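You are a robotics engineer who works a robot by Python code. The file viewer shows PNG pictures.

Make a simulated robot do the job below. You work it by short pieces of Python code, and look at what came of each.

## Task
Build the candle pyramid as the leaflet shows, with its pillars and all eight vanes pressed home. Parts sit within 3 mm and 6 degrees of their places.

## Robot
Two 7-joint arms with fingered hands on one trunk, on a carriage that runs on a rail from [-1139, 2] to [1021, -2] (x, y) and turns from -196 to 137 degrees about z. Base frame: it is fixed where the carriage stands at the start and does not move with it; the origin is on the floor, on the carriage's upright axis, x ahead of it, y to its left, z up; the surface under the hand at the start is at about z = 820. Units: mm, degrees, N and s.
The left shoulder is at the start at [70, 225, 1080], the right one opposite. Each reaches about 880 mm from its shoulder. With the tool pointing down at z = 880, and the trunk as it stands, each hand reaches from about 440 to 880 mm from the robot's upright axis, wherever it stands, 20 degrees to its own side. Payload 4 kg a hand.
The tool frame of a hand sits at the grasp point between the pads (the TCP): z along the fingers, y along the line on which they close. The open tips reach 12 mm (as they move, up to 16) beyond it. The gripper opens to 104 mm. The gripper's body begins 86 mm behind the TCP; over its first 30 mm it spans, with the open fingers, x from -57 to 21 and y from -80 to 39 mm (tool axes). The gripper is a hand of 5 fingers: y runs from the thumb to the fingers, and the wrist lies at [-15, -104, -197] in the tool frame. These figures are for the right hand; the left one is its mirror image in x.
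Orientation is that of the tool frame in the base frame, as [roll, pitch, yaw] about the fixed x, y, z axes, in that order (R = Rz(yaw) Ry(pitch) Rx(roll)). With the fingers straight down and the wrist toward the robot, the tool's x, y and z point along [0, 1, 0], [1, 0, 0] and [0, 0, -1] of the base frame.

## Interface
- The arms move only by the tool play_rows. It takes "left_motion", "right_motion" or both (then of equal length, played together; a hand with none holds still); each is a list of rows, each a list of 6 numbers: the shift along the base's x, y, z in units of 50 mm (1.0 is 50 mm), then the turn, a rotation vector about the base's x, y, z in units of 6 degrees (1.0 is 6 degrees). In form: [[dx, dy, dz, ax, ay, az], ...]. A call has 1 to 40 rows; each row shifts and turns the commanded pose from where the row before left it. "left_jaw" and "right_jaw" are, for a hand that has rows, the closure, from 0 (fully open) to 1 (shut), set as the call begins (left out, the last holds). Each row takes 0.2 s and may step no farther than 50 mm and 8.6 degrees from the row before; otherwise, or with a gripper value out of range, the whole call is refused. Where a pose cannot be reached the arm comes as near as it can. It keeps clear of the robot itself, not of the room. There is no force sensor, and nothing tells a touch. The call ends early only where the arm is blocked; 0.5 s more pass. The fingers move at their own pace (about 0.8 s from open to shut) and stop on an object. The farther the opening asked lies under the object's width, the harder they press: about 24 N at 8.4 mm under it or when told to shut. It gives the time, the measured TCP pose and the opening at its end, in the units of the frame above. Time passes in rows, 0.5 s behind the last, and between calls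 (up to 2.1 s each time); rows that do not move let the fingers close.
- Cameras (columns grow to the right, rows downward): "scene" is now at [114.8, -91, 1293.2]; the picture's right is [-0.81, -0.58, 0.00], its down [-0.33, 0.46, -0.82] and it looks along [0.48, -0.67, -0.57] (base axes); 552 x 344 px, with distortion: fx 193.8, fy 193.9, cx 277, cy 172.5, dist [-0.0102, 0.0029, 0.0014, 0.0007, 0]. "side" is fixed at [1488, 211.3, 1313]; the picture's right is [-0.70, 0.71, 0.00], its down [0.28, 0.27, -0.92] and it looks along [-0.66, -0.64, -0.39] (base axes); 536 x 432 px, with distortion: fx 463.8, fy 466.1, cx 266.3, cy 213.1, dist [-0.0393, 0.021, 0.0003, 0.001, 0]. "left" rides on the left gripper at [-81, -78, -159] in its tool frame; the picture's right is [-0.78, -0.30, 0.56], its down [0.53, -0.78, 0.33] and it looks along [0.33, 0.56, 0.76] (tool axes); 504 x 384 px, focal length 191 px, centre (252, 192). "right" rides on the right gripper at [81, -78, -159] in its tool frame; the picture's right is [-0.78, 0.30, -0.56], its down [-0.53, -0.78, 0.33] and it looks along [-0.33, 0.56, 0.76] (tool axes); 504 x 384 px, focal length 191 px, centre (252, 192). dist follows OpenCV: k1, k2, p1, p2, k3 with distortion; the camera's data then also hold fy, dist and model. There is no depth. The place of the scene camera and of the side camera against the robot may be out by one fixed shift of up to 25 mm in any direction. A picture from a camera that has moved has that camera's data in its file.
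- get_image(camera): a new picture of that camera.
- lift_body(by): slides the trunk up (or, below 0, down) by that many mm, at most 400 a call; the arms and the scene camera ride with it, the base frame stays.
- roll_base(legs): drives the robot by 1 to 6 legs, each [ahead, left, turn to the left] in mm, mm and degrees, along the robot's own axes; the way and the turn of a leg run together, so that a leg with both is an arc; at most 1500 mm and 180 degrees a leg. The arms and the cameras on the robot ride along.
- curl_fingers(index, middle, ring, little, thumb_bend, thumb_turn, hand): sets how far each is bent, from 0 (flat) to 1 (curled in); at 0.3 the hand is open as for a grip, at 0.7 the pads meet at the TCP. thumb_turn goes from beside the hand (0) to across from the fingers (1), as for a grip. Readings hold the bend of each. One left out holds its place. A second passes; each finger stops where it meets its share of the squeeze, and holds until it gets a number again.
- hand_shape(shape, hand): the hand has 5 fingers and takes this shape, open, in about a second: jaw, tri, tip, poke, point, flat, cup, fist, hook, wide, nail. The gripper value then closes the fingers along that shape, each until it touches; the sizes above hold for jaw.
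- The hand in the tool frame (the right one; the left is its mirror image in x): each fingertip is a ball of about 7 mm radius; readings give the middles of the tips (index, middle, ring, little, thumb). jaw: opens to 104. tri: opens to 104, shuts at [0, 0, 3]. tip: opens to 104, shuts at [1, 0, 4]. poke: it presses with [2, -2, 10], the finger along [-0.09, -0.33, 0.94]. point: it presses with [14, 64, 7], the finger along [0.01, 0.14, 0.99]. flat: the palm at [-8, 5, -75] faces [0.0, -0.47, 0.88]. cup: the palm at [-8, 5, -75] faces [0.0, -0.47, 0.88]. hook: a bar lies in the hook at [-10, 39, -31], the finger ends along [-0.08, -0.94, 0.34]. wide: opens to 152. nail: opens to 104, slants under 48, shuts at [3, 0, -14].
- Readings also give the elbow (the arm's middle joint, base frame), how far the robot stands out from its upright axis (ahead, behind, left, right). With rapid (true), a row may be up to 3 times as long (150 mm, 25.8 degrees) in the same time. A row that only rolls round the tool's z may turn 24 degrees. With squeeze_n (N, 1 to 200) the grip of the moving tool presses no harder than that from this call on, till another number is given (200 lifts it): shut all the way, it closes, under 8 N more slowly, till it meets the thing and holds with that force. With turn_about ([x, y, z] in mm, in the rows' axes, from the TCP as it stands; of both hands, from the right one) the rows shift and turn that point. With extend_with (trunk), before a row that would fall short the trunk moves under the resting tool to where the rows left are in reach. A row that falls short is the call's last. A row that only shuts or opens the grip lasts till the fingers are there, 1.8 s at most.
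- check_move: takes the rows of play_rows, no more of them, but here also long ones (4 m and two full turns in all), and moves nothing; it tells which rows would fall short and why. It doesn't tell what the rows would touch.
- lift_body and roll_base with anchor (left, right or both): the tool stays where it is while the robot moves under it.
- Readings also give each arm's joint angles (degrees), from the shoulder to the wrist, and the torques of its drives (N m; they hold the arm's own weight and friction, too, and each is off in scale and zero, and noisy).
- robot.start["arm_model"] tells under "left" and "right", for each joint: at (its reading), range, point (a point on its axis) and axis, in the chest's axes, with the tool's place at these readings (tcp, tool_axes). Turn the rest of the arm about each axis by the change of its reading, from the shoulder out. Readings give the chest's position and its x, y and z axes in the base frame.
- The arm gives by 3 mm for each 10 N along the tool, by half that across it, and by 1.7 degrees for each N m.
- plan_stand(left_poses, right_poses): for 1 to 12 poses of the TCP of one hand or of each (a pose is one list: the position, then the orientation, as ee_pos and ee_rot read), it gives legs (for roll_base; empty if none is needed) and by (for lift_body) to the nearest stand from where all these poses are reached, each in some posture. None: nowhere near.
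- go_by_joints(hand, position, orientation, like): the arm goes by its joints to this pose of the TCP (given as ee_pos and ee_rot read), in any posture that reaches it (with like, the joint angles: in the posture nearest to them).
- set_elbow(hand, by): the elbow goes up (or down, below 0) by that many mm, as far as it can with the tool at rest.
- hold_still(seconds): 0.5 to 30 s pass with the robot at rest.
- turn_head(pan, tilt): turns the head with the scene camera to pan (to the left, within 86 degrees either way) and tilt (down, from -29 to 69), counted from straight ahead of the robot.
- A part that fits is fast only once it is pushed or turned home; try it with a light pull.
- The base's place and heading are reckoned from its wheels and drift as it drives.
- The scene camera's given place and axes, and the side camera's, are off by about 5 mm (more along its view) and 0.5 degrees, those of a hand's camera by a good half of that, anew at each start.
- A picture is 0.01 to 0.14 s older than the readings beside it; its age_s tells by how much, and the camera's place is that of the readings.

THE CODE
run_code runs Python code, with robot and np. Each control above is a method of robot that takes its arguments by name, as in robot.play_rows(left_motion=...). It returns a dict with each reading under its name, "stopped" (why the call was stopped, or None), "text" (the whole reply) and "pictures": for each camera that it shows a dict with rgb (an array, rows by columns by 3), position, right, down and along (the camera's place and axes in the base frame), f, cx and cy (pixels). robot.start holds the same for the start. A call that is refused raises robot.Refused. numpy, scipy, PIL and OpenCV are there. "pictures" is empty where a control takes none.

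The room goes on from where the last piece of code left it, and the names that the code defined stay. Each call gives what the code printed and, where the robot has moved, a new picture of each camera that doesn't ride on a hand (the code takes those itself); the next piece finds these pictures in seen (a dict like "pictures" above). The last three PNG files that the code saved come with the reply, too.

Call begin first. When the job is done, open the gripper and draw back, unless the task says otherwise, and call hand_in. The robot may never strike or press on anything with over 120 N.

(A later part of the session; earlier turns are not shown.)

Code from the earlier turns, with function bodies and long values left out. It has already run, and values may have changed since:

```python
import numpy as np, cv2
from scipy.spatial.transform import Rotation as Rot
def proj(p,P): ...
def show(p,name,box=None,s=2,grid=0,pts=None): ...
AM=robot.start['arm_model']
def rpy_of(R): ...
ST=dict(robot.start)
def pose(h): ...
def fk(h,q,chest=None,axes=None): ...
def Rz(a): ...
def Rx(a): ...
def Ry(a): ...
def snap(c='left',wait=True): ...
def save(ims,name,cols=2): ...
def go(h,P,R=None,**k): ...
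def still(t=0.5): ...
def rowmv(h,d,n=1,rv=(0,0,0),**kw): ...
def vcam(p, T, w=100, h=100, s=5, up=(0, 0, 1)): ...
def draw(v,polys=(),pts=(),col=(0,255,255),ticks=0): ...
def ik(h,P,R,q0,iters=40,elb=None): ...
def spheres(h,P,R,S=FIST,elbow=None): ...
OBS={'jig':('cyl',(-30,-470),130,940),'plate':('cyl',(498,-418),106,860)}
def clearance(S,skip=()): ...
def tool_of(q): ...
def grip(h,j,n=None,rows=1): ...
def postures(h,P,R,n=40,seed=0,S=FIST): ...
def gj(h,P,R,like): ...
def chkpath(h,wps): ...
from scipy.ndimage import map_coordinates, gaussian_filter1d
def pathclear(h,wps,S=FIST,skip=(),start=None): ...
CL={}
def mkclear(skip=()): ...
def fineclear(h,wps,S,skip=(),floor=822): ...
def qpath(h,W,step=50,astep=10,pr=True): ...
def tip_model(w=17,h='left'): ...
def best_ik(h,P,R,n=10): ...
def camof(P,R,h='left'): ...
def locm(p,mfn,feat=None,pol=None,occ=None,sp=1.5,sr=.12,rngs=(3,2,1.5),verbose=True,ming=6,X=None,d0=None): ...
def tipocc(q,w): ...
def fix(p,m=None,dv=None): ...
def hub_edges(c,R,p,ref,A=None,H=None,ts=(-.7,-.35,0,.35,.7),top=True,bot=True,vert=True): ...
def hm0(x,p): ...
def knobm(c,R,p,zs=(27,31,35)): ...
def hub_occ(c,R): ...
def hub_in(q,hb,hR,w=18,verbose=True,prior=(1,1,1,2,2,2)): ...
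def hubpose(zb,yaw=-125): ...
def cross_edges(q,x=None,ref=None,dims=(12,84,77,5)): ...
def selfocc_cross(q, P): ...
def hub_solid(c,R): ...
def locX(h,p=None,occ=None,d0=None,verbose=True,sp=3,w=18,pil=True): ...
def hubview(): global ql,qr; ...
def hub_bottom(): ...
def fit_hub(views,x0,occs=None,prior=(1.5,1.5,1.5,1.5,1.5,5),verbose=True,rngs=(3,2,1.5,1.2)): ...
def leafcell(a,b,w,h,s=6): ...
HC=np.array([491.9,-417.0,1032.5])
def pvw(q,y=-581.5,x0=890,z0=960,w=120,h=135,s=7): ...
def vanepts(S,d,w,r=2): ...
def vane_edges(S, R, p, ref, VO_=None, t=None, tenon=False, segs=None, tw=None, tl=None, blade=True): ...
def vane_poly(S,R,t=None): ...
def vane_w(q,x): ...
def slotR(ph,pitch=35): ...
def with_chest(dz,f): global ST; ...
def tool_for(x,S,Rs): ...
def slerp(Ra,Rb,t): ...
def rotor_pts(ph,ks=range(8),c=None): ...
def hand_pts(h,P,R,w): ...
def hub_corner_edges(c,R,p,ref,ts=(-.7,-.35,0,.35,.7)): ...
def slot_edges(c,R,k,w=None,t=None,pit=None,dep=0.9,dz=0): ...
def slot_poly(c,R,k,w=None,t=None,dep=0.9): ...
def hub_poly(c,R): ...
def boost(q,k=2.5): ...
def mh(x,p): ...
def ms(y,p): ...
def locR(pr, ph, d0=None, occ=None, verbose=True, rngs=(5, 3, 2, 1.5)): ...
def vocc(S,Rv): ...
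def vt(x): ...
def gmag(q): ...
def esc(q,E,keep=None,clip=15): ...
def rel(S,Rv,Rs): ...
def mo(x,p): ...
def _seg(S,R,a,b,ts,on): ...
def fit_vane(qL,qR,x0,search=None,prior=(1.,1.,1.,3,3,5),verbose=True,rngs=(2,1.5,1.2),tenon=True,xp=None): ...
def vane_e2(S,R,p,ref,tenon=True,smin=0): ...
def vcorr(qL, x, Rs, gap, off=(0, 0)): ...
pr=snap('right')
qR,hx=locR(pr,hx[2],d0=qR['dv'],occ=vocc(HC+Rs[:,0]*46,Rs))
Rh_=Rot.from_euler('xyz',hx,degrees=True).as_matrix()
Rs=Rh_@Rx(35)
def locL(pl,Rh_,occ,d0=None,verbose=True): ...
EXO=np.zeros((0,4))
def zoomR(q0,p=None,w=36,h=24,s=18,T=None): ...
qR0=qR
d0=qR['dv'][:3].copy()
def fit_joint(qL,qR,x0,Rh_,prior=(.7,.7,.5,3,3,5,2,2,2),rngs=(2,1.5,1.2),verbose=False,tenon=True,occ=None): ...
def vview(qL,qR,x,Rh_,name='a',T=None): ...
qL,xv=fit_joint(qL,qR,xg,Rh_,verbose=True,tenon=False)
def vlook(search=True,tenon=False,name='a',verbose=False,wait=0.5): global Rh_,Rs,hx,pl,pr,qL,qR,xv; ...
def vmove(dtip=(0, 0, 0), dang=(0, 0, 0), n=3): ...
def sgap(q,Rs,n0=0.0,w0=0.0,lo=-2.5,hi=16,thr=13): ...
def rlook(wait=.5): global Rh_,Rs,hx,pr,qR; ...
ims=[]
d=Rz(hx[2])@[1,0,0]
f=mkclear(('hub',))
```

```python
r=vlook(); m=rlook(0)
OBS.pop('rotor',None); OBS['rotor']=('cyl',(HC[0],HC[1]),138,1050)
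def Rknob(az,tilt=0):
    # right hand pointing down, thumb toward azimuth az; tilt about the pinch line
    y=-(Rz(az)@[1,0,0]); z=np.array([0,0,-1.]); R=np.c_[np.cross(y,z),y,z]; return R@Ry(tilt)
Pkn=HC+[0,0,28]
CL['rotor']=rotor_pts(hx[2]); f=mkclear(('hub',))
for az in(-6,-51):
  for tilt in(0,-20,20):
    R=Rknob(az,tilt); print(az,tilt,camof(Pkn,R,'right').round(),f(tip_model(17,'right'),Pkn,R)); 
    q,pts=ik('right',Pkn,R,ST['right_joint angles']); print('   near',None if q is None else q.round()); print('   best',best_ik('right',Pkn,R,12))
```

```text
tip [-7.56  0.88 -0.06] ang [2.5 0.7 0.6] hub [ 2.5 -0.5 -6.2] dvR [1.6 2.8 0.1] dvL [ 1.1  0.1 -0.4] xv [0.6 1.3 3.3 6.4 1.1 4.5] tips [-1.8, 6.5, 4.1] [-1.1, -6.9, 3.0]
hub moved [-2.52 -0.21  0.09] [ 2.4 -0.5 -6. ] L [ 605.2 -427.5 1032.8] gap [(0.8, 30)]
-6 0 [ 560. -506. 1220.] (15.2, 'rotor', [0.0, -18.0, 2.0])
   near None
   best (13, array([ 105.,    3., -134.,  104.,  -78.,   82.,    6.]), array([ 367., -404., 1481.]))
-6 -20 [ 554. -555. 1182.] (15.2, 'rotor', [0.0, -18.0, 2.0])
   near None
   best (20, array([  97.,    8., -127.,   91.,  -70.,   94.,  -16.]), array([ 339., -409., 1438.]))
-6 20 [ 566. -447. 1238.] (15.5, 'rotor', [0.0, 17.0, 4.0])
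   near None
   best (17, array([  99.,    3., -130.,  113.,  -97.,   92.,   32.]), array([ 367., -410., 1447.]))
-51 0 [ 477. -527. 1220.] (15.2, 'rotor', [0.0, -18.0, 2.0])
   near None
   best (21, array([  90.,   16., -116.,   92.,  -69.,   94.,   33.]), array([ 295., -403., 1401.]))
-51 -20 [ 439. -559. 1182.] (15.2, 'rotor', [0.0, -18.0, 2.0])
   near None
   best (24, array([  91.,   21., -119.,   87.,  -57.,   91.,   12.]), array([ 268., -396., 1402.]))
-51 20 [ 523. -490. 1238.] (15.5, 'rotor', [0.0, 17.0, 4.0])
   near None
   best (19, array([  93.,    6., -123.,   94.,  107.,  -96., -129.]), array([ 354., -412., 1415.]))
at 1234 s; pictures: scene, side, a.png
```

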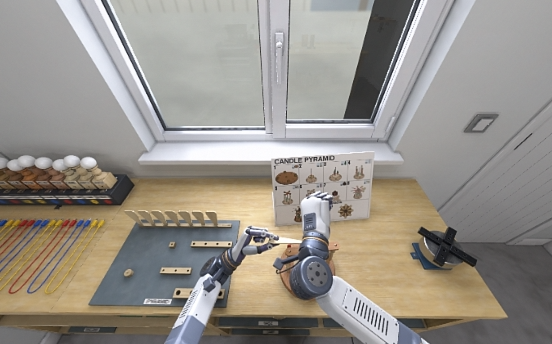

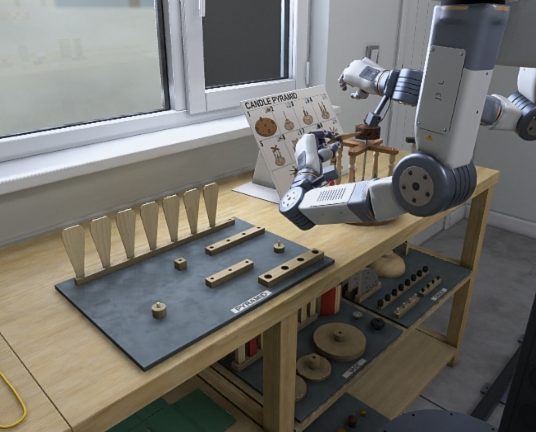

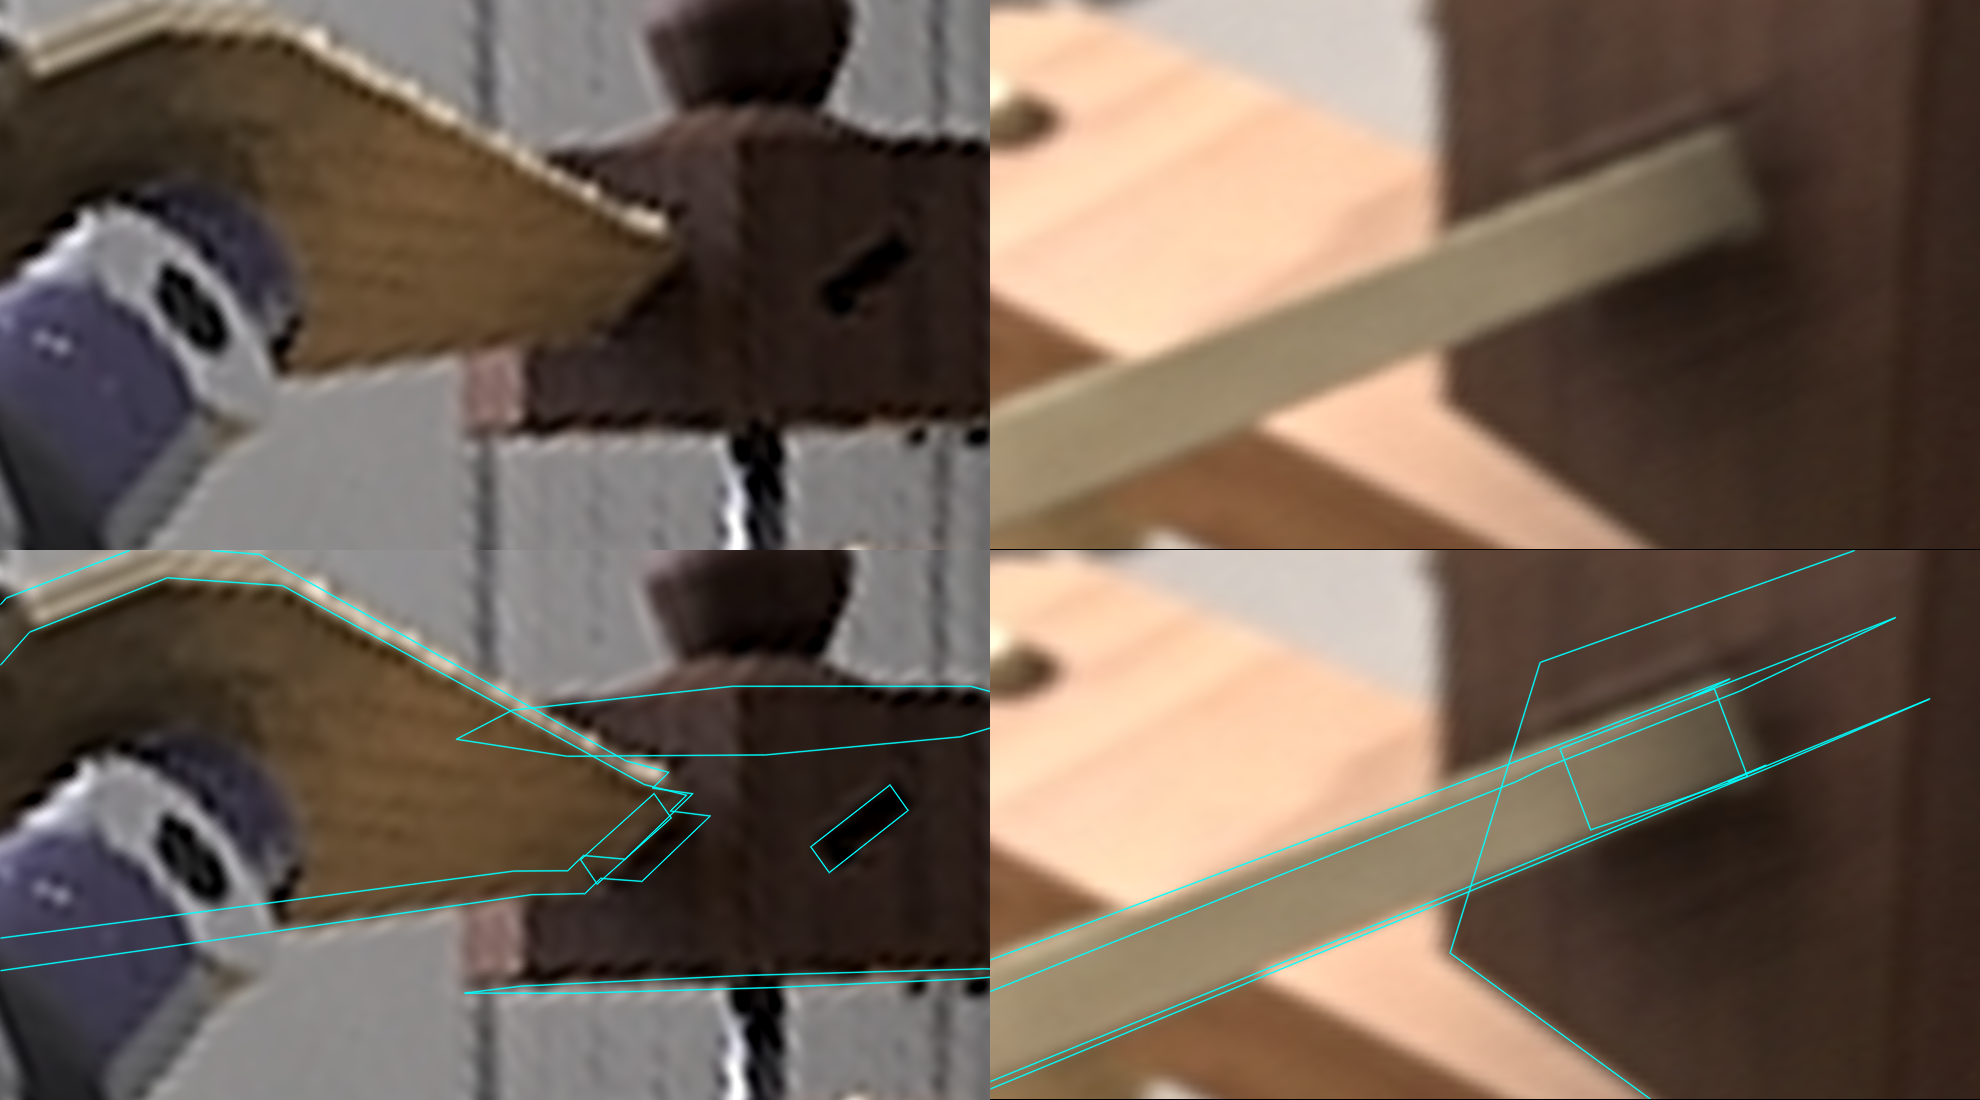

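```python
vmove([0.5,0,0],[-3.5,0,0]); r=vlook(); m=rlook(0)
rng=np.array(AM['right']['range']); seeds=[np.array(ST['right_joint angles']),np.array([20,30,-20,100,10,-80,20.]),np.array([-10,40,0,107,140,-34,-110.]),np.array([20,50,-60,100,40,50,70.]),np.array([-5,-5,-28,116,-46,-52,-21.])]
for az in(-6,20,40,65,85,130,174):
  for tilt in(-60,-30,0,30,50,65,80):
    R=Rknob(az,tilt); Pk_=HC+[0,0,24.5]-R[:,2]*3.5; c=f(tip_model(17,'right'),Pk_,R); L=[]
    if c[0]<3: continue
    for s in seeds:
        q,pts=ik('right',Pk_,R,s,30)
        if q is not None: L.append((round(np.minimum(q-rng[:,0],rng[:,1]-q).min()),q.round().astype(int).tolist()))
    L.sort(reverse=True)
    if L and L[0][0]>12: print(az,tilt,'cam',camof(Pk_,R,'right').round(),c[:2],L[:2])
```

```text
tip [-6.43  0.6   0.03] ang [0.5 0.6 1.4] hub [ 0.8 -0.2 -6. ] dvR [0.3 2.5 0.1] dvL [ 1.5  1.4 -1.8] xv [0.5 1.2 3.1 6.2 1.6 4.6] tips [-1.8, 6.5, 4.1] [-1.1, -6.9, 3.0]
hub moved [-1.45  0.18 -0.01] [ 0.8 -0.2 -6.1] L [ 607.4 -426.9 1032.1] gap [(0.6, 33)]
-6 -30 cam [ 552. -576. 1157.] (15.2, 'rotor') [(17, [96, 6, -130, 83, 118, -97, 152])]
-6 50 cam [ 576. -353. 1223.] (9.9, 'rotor') [(15, [-12, -8, -42, 115, 105, 97, -47]), (14, [-12, -9, -41, 115, 105, 97, -47])]
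20 -30 cam [ 616. -533. 1157.] (15.5, 'rotor') [(15, [99, 1, -132, 90, 105, -95, 140])]
20 30 cam [ 560. -380. 1238.] (15.8, 'rotor') [(17, [-8, -3, -37, 127, -51, -98, 97]), (14, [-13, -9, -33, 127, 125, 91, -88])]
20 50 cam [ 539. -323. 1223.] (12.0, 'rotor') [(16, [-19, 4, -38, 128, 122, 77, -61]), (16, [-27, -7, -30, 128, -62, -64, 111])]
40 -30 cam [ 648. -484. 1157.] (15.1, 'rotor') [(15, [100, -1, -132, 98, 93, -94, 133])]
40 0 cam [ 603. -430. 1220.] (15.1, 'rotor') [(13, [91, 18, -120, 121, 60, -99, 159]), (7, [-1, -16, -28, 121, 126, 107, -129])]
65 0 cam [ 598. -382. 1220.] (15.7, 'rotor') [(15, [-3, -8, -27, 128, 143, 100, -146]), (13, [-4, -10, -26, 128, -38, -99, 32])]
85 -30 cam [ 649. -354. 1157.] (15.1, 'rotor') [(15, [93, 9, -126, 119, 54, -100, 113]), (6, [5, -4, -41, 119, 132, 107, -166])]
85 50 cam [ 426. -334. 1223.] (10.1, 'rotor') [(16, [-8, 47, -25, 128, 32, -35, 68]), (16, [-17, 13, -1, 128, 44, -59, 28])]
130 -60 cam [ 582. -242. 1068.] (14.9, 'rotor') [(19, [16, 25, -72, 125, -44, -94, 4]), (19, [2, 19, -59, 125, -50, -84, -5])]
130 0 cam [ 505. -306. 1220.] (15.1, 'rotor') [(14, [76, 53, -107, 130, 34, -50, 57]), (14, [32, 48, -56, 130, 36, -68, 29])]
130 30 cam [ 434. -366. 1238.] (14.9, 'rotor') [(29, [41, 58, -65, 115, 82, -42, 13]), (29, [8, 28, -14, 115, 64, -81, 0])]
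130 50 cam [ 387. -405. 1223.] (10.1, 'rotor') [(41, [34, 55, -58, 103, 114, -45, -9]), (37, [9, 29, -13, 103, 85, -78, -3])]
174 0 cam [ 424. -328. 1220.] (15.2, 'rotor') [(27, [46, 51, -65, 117, 79, -59, -29]), (27, [23, 36, -34, 117, 68, -81, -36])]
174 30 cam [ 415. -420. 1238.] (15.0, 'rotor') [(39, [80, 43, -108, 93, -47, 55, 132]), (38, [48, 41, -62, 93, 105, -77, -34])]
174 50 cam [ 408. -481. 1223.] (9.9, 'rotor') [(41, [74, 35, -105, 75, -34, 74, 131]), (25, [50, 33, -63, 75, 117, -90, -35])]
at 1235 s; pictures: scene, side, a.png
```

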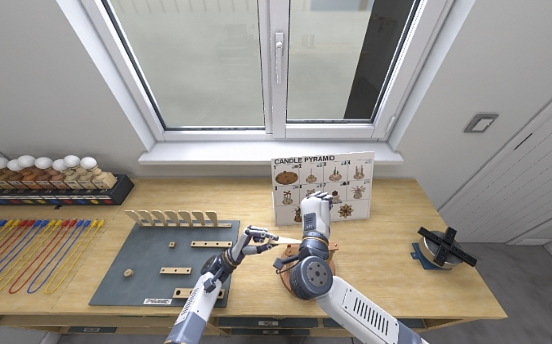

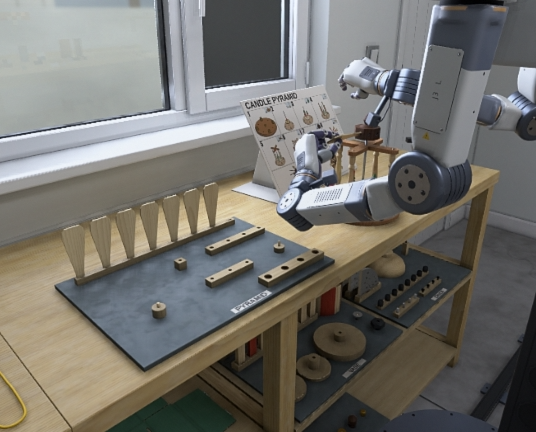

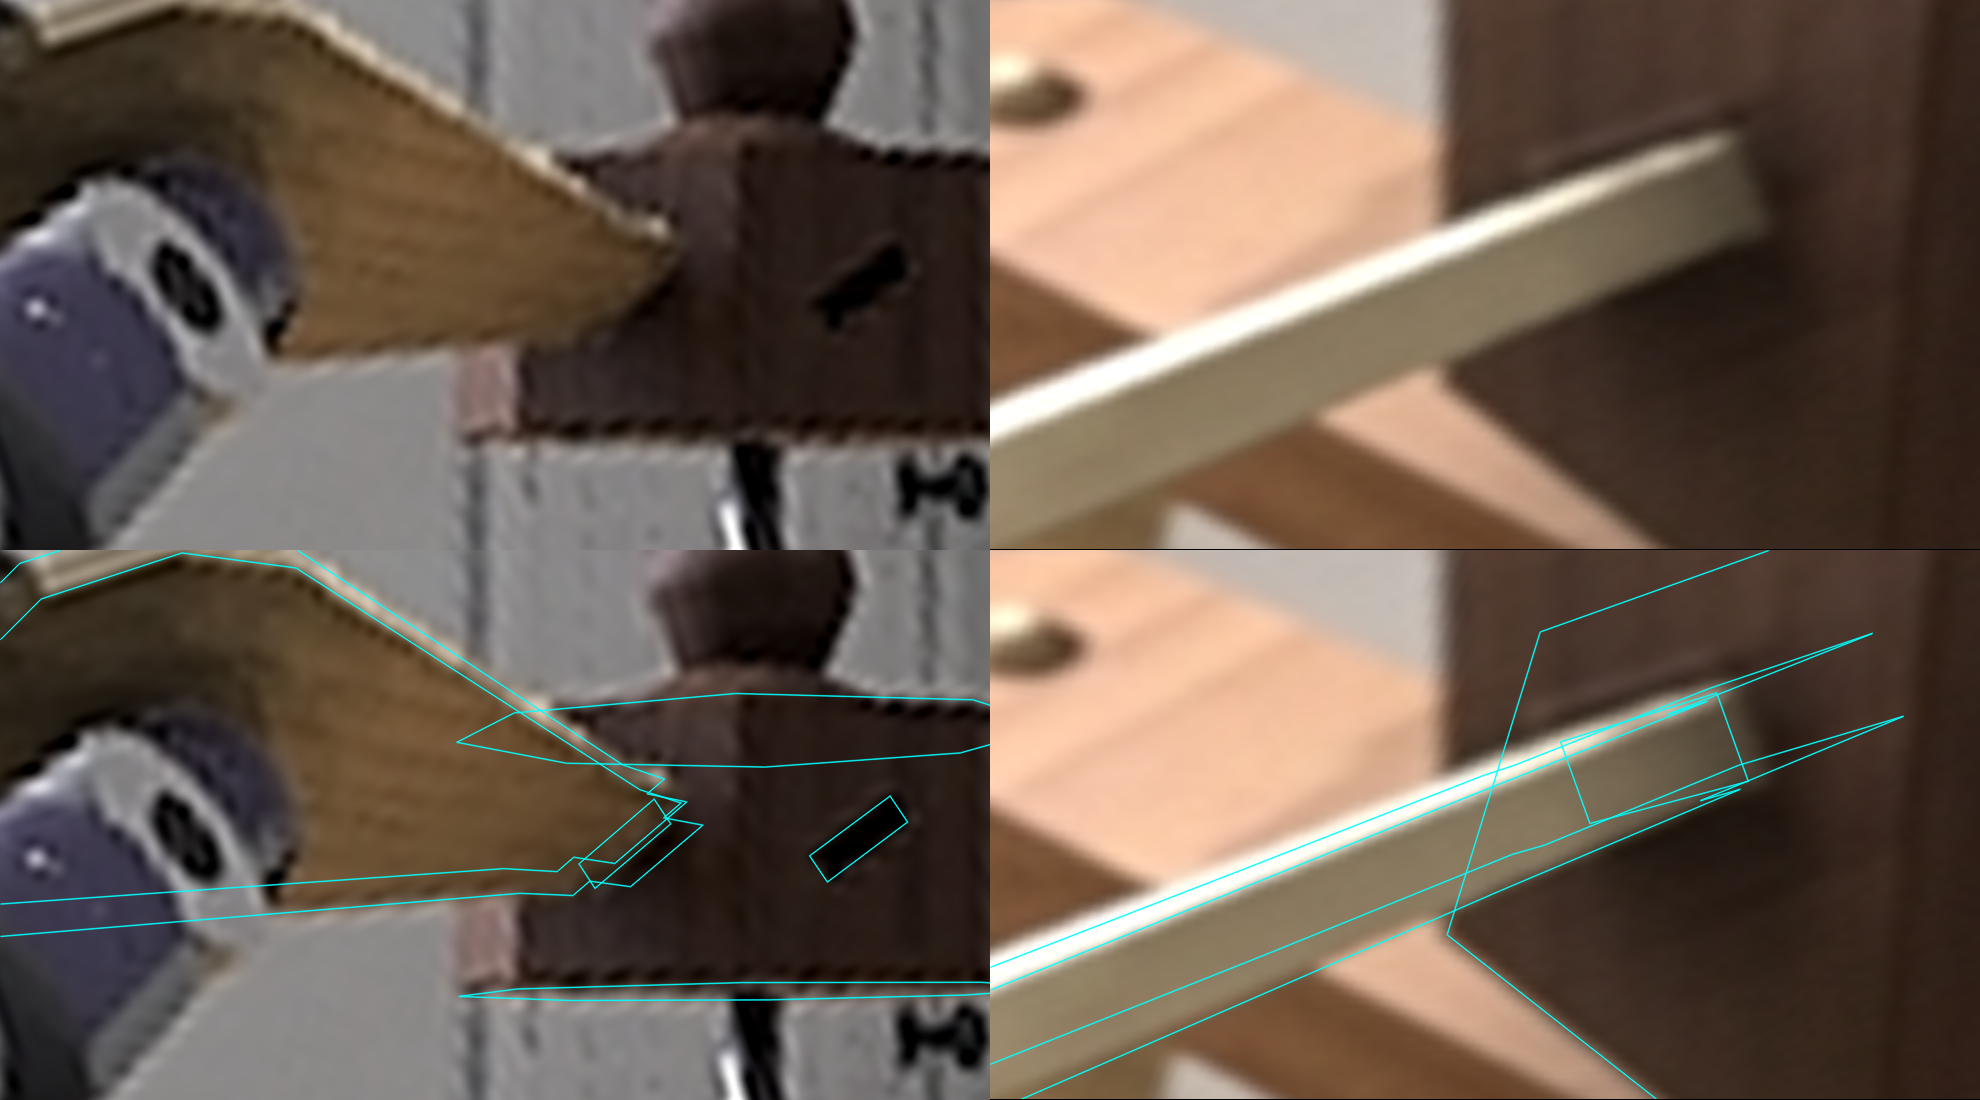

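```python
PoR,RoR=pose('right'); qoR=np.array(ST['right_joint angles']); dvRo=d0.copy()
print(PoR,rpy_of(RoR),qoR)
Rk=Rknob(174,30); Pk_=HC+[0,0,24.5]-Rk[:,2]*3.5
CL['lefth']=hand_pts('left',*pose('left'),7)
W=[(PoR+[0,0,45],RoR),(np.array([425,-490,1165.]),slerp(RoR,Rk,.45)),(Pk_+[0,0,85],Rk),(Pk_+[0,0,45],Rk)]
print(fineclear('right',W,tip_model(26,'right')),pathclear('right',W,skip=('rotor','tt')),chkpath('right',W)[:300]); qpath('right',W)
```

```text
[ 463.6 -498.9 1119.6] [127.   41.7 -15. ] [   6.    19.7  -52.2  118.8  112.2   73.9 -148.3]
((26.6, 'hub', [0.0, 26.0, 4.0]), [492.0, -419.0, 1105.0]) (88.2, 'cross', 7, array([ 464., -499., 1142.])) right hand would fall short: row 3, 4, 5, 6, 7, 8, 9 (row 3: joint 5, 7 at its end (1 is at the shoulder); short by 7.0 mm and 8.0 degrees; another posture of the arm reaches the last pose; with extend_with the robot looks for a place from which the rows are in reach)
right fingertips at the last po
[ 464. -499. 1165.] [   8.   18.  -51.  125.  116.   76. -157.]
[ 457. -497. 1165.] [   8.   22.  -47.  131.  131.   75. -163.]
[ 451. -496. 1165.] [  10.   25.  -42.  135.  147.   76. -169.]
[ 444. -494. 1165.] None
[ 438. -493. 1165.] None
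[ 431. -491. 1165.] None
[ 425. -490. 1165.] None
[ 435. -480. 1162.] None
[ 444. -470. 1159.] None
[ 454. -459. 1156.] None
[ 463. -449. 1154.] None
[ 473. -439. 1151.] None
[ 482. -429. 1148.] None
[ 492. -419. 1145.] None
[ 492. -419. 1105.] None
at 1235 s; pictures: scene, side
```

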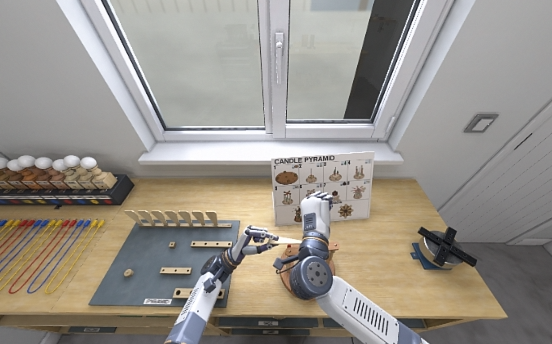

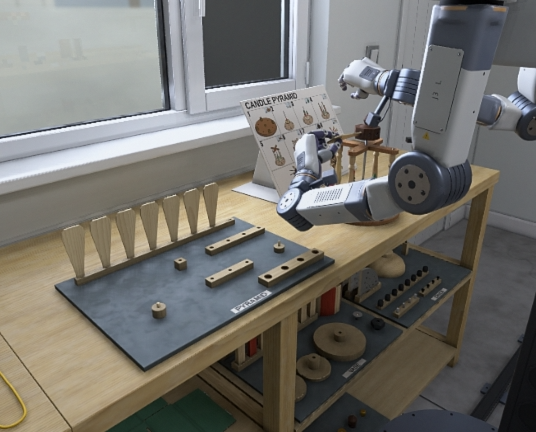

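```python
def jsim(h,q0,q1,w=26,n=16,pr=True,skip=()):
    f=mkclear(skip); S=tip_model(w,h); worst=None
    for t in np.linspace(0,1,n):
        q=np.array(q0)*(1-t)+np.array(q1)*t; P,R,pts,_=fk(h,q); c=f(S,P,R); c2=clearance(spheres(h,P,R,elbow=pts[3]),('rotor','tt'))
        if pr: print(P.round(),camof(P,R,h).round(),pts[5].round(),c[:2],c2[:2])
        if worst is None or min(c[0],c2[0])<worst: worst=min(c[0],c2[0])
    return worst
qa,_=ik('right',PoR+[0,0,50],RoR,qoR); qb,_=ik('right',Pk_+[0,0,90],Rk,[40,41,-55,100,105,-77,-34]); print(qa.round(),qb.round())
jsim('right',qa,qb)
```

```text
[   9.   18.  -51.  125.  117.   76. -158.] [ 52.  41. -53. 100. 107. -86. -24.]
[ 464. -499. 1170.] [ 589. -353. 1142.] [ 533. -289. 1206.] (74.4, 'rotor') (114.9, 'cross')
[ 496. -525. 1196.] [ 599. -366. 1154.] [ 528. -304. 1204.] (91.1, 'rotor') (127.2, 'cross')
[ 531. -543. 1219.] [ 607. -372. 1165.] [ 522. -320. 1204.] (100.6, 'rotor') (135.5, 'P2')
[ 566. -551. 1237.] [ 611. -373. 1174.] [ 516. -335. 1204.] (101.5, 'hub') (134.5, 'cross')
[ 600. -551. 1249.] [ 611. -370. 1180.] [ 509. -352. 1206.] (94.2, 'hub') (135.5, 'cross')
[ 630. -545. 1254.] [ 605. -366. 1185.] [ 501. -368. 1209.] (89.7, 'hub') (138.5, 'cross')
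[ 654. -534. 1252.] [ 593. -361. 1188.] [ 492. -385. 1213.] (88.8, 'hub') (143.4, 'cross')
[ 671. -519. 1243.] [ 576. -357. 1193.] [ 482. -401. 1219.] (91.8, 'hub') (150.1, 'cross')
[ 678. -503. 1229.] [ 555. -356. 1199.] [ 471. -418. 1226.] (99.0, 'hub') (158.5, 'cross')
[ 676. -486. 1212.] [ 531. -358. 1209.] [ 460. -434. 1234.] (109.9, 'hub') (168.3, 'cross')
[ 665. -471. 1193.] [ 506. -363. 1222.] [ 448. -450. 1244.] (104.0, 'lefth') (175.2, 'cross')
[ 644. -456. 1175.] [ 482. -371. 1239.] [ 435. -465. 1255.] (87.9, 'lefth') (161.2, 'cross')
[ 615. -444. 1161.] [ 460. -381. 1259.] [ 421. -480. 1268.] (85.4, 'lefth') (151.8, 'cross')
[ 578. -434. 1151.] [ 441. -393. 1282.] [ 407. -494. 1282.] (78.3, 'hub') (148.0, 'cross')
[ 537. -426. 1147.] [ 426. -406. 1305.] [ 392. -507. 1297.] (55.4, 'hub') (140.2, 'cross')
[ 492. -419. 1150.] [ 415. -420. 1328.] [ 376. -519. 1313.] (65.7, 'hub') (134.8, 'P0')
at 1235 s; pictures: none, as the robot has not moved
```

```python
rowmv('right',[0,0,50],3,right_jaw=0.6); PL0=pose('left')[0]
gj('right',Pk_+[0,0,90],Rk,qb); print(ST['chest position'],pose('left')[0]-PL0)
go('right',Pk_+[0,0,35],Rk,step=15); still(0.6); print(ST['chest position'],pose('left')[0]-PL0)
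p=snap('right'); pl=snap('left'); q=fix(pl,dv=qL['dv'])
qk=locX('right',p,occ=np.r_[hub_solid(HC,Rh_),vocc(HC+Rs[:,0]*30,Rs)],w=27); print(tool_of(qk)[0]-Pk_)
save([show(p,None,s=1.9),draw(vcam(qk,HC,200,150,4.8),hub_poly(HC,Rh_)[:1]+vane_poly(HC+Rs[:,0]*30,Rs),pts=qk['used'][::2]),draw(vcam(q,HC+[0,0,40],160,125,6),[np.array([HC,HC+[0,0,100]])])],'a')
```

```text
right at [491.8, -418.3, 1150.7] [51.0, 40.8, -52.5, 99.5, 106.2, -85.9, -23.8] [160.8, -287.0, 1250.0]
[595.0, -0.4, 1408.2] [-0.1 -0.3 -0.2]
right at [ 491.1 -420.4 1094.2] err [-0.62 -1.66 -0.83] ang 0.1 gap 39.1 q [46.3, 39.7, -54.3, 95.9, 102.5, -83.0, -29.9]
[595.0, -0.4, 1408.2] [-0.1 -0.4 -0.2]
locm right [-0.05 -2.07 -0.81  0.41 -0.02  0.18] sd [0.51 0.68 0.54] n 56 0 med 0.31
[-0.89 -0.4  33.27]
at 1242 s; pictures: scene, side, a.png
```

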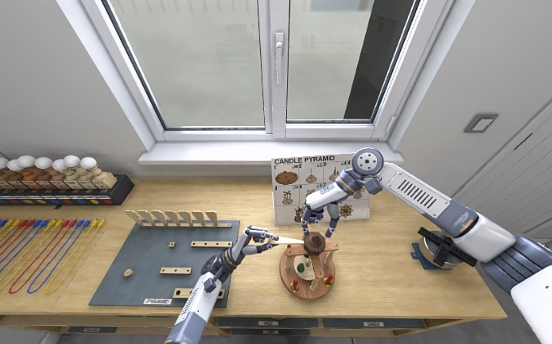

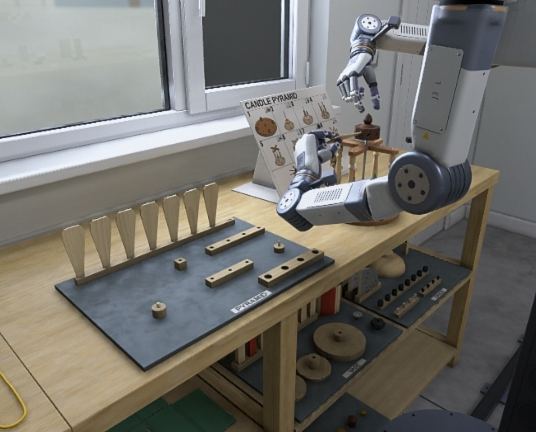

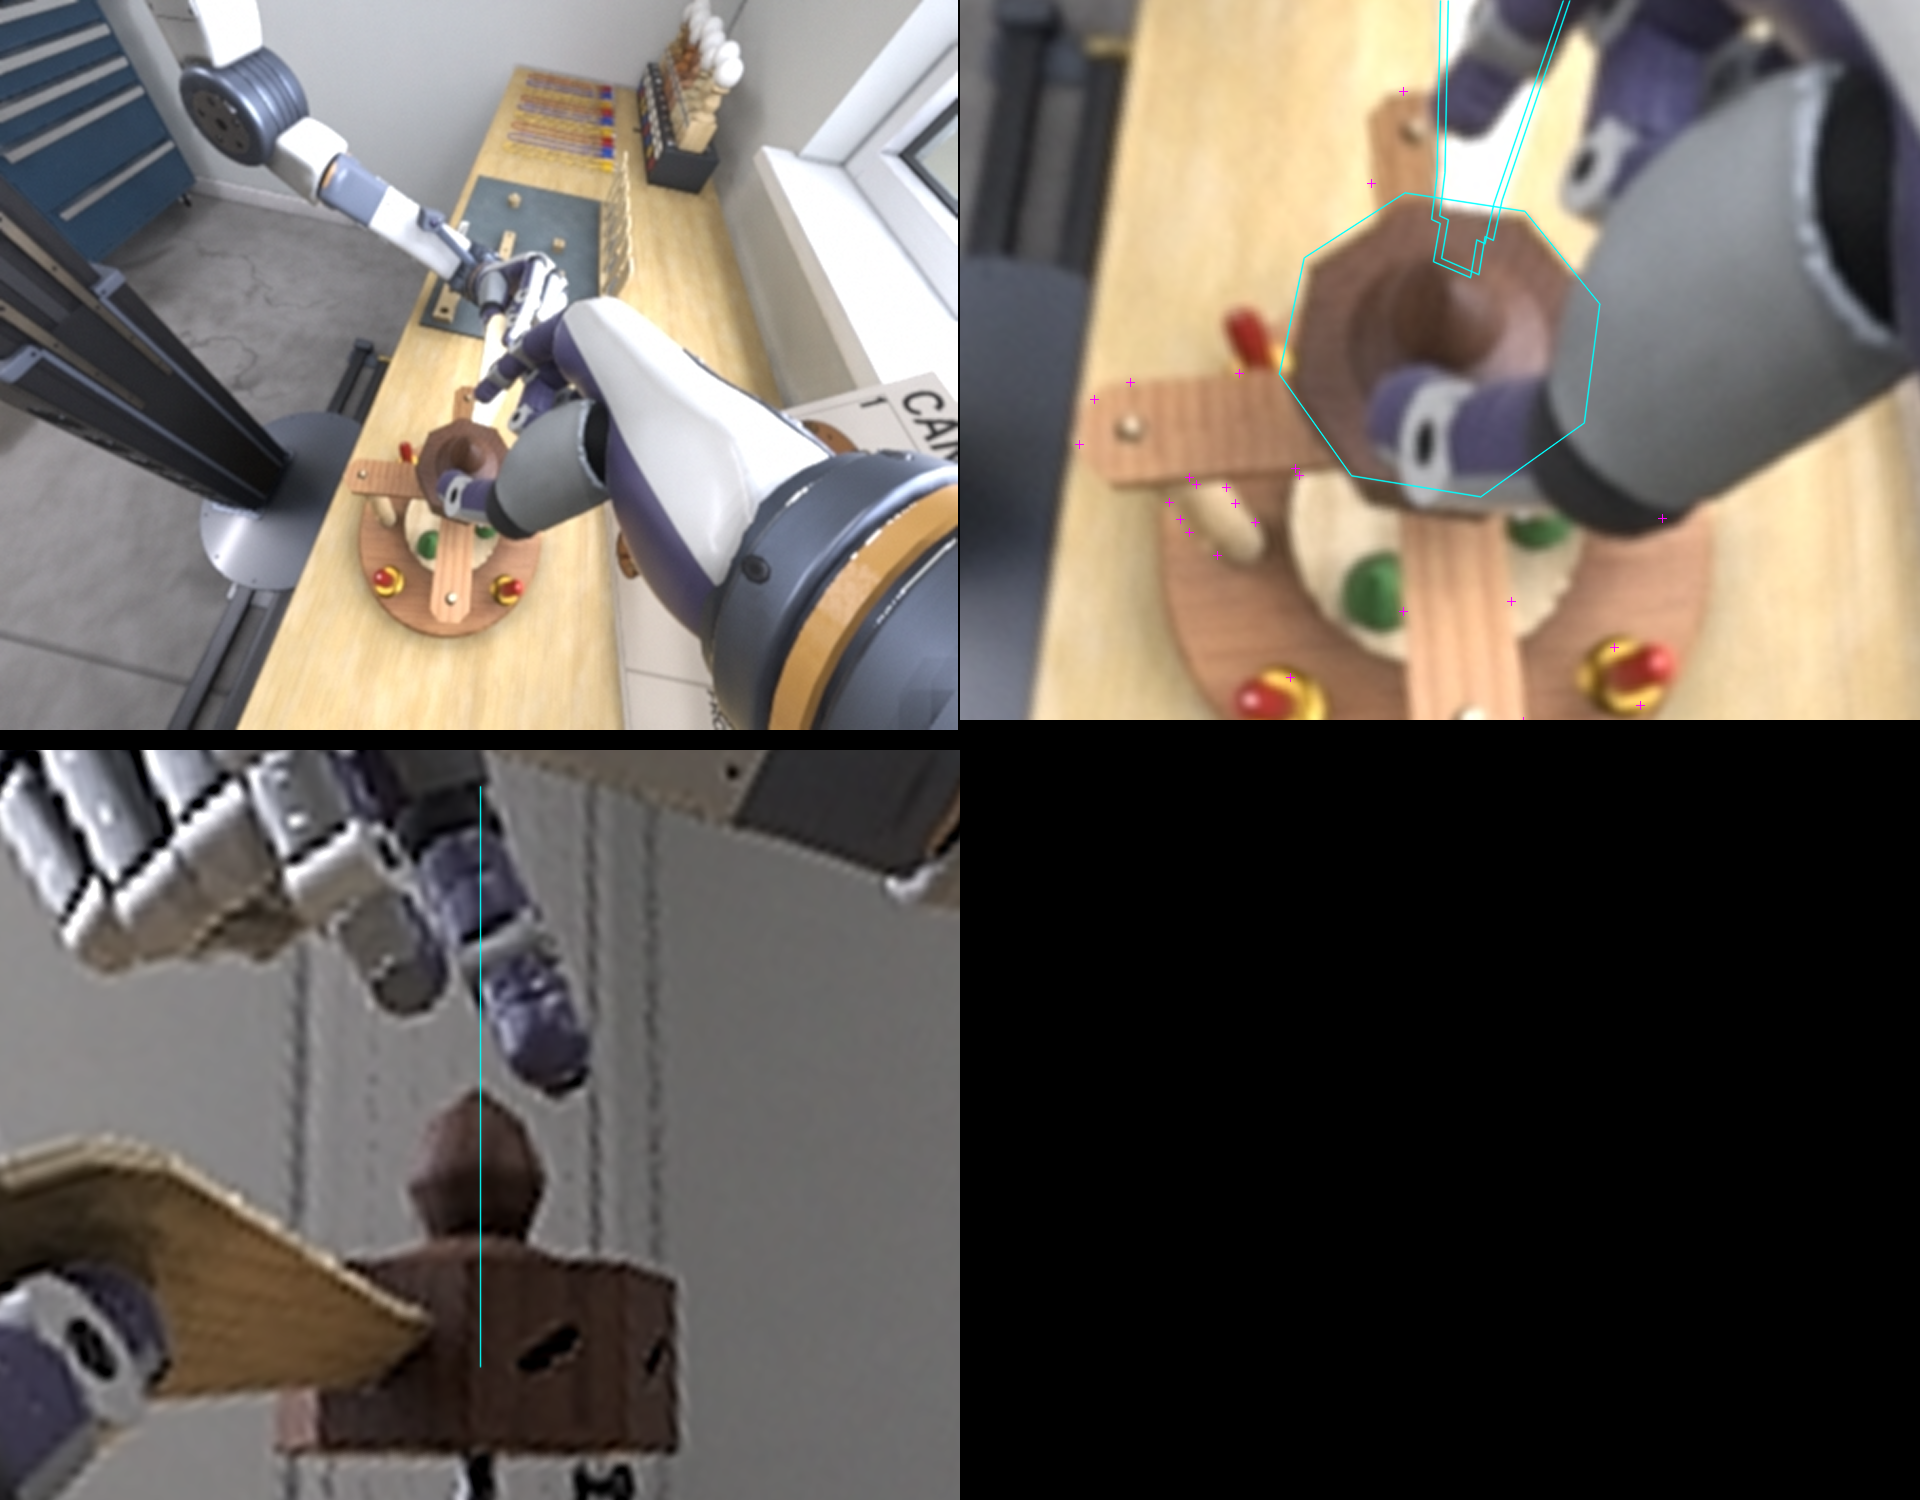

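```python
def knobloc(w=27,verbose=True,d0=None):
    p=snap('right'); href=(HC,Rh_)
    return locm(p,lambda q: hub_edges(HC,Rh_,q,href),None,None,np.r_[tipocc(fix(p),w),hub_occ(HC,Rh_)],verbose=verbose,sp=2,sr=.05,rngs=(3,2,1.5,1.2),d0=d0)
def tipsw(q,h):
    P,R=tool_of(q); T=np.array(ST[h+'_fingertips']); return P+T[[0,4]]@R.T
qk=knobloc(); e=Pk_-tool_of(qk)[0]; print(e)
rowmv('right',e+[0,0,5],5); still(0.5); qk=knobloc(d0=qk['dv']); e=Pk_-tool_of(qk)[0]; print(e)
pl=snap('left'); q=fix(pl,dv=qL['dv']); T=tipsw(qk,'right'); print(T-HC)
save([draw(vcam(qk,HC+[0,0,20],100,80,9.6),hub_poly(HC,Rh_)[:1],pts=T),draw(vcam(q,HC+[0,0,20],100,80,9.6),[np.array([HC,HC+[0,0,100]])],pts=T)],'a')
```

```text
locm right [-0.77  0.48  4.14  0.01  0.01 -0.  ] sd [0.36 0.27 0.76] n 36 0 med 0.14
[  1.67  -0.67 -38.18]
locm right [-0.34  1.76  1.61  0.02  0.01 -0.  ] sd [0.38 0.25 0.77] n 31 0 med 0.23
[-0.43 -1.51 -2.49]
[[ 28.68  -1.36  26.59]
 [-28.09   4.73  26.76]]
at 1244 s; pictures: scene, side, a.png
```

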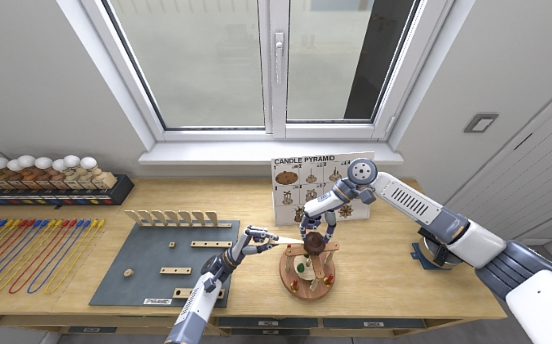

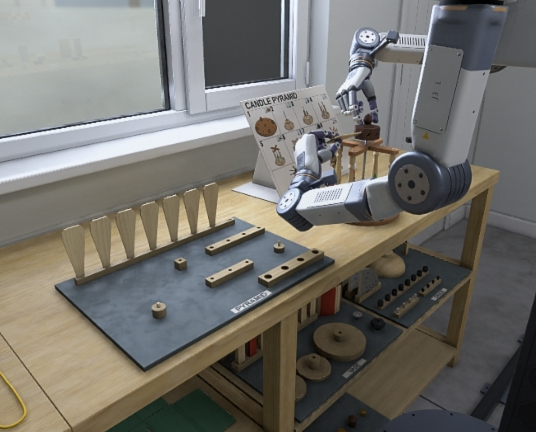

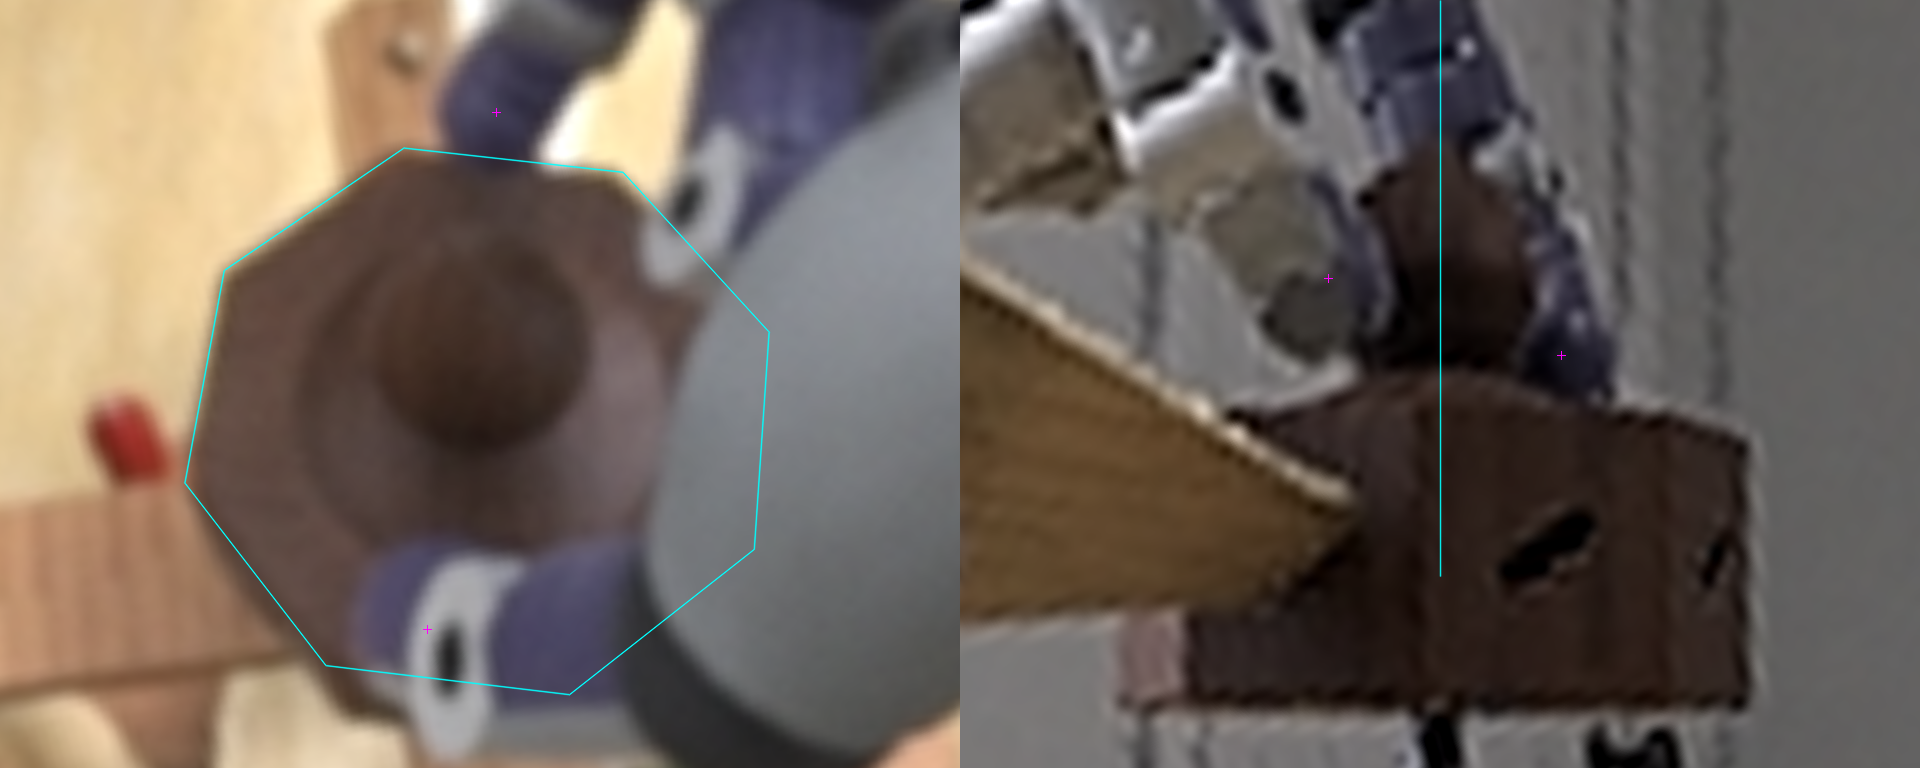

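```python
rowmv('right',[-1,-.5,0.3],2)
pl0=snap('left'); pr0=snap('right')
grip('right',0.76,6); grip('right',1.0,6); still(0.6); print(ST['right_finger_gap'],ST['right_fingertips'],pose('right')[0],pose('left')[0])
pl=snap('left'); pr=snap('right')
def two(pls,prs,name='a'):
    save([vcam(fix(p,dv=qL['dv']),HC+Rs[:,0]*15,110,90,6)['rgb'] for p in pls]+[vcam(fix(p,dv=qk['dv']),HC+Rs[:,0]*15,165,135,4)['rgb'] for p in prs],name,cols=len(pls))
two([pl0,pl],[pr0,pr])
```

```text
gap 27.3 tips [[1.2, 18.8, 3.5], [-8.9, -4.0, -46.9], [-25.3, -7.0, -55.6], [-35.9, -7.5, -61.8], [0.1, -19.4, 2.5]]
gap 20.0 tips [[1.0, 16.0, 3.6], [-9.2, -4.4, -52.3], [-24.9, -7.0, -61.2], [-35.5, -7.8, -66.1], [0.0, -13.8, 1.8]]
19.9 [[1.0, 16.0, 3.6], [-8.0, -3.9, -57.5], [-24.8, -5.4, -63.6], [-35.7, -5.8, -69.3], [0.0, -13.8, 1.8]] [ 492.3 -419.7 1060.3] [ 607.4 -427.2 1031.8]
at 1248 s; pictures: scene, side, a.png
```

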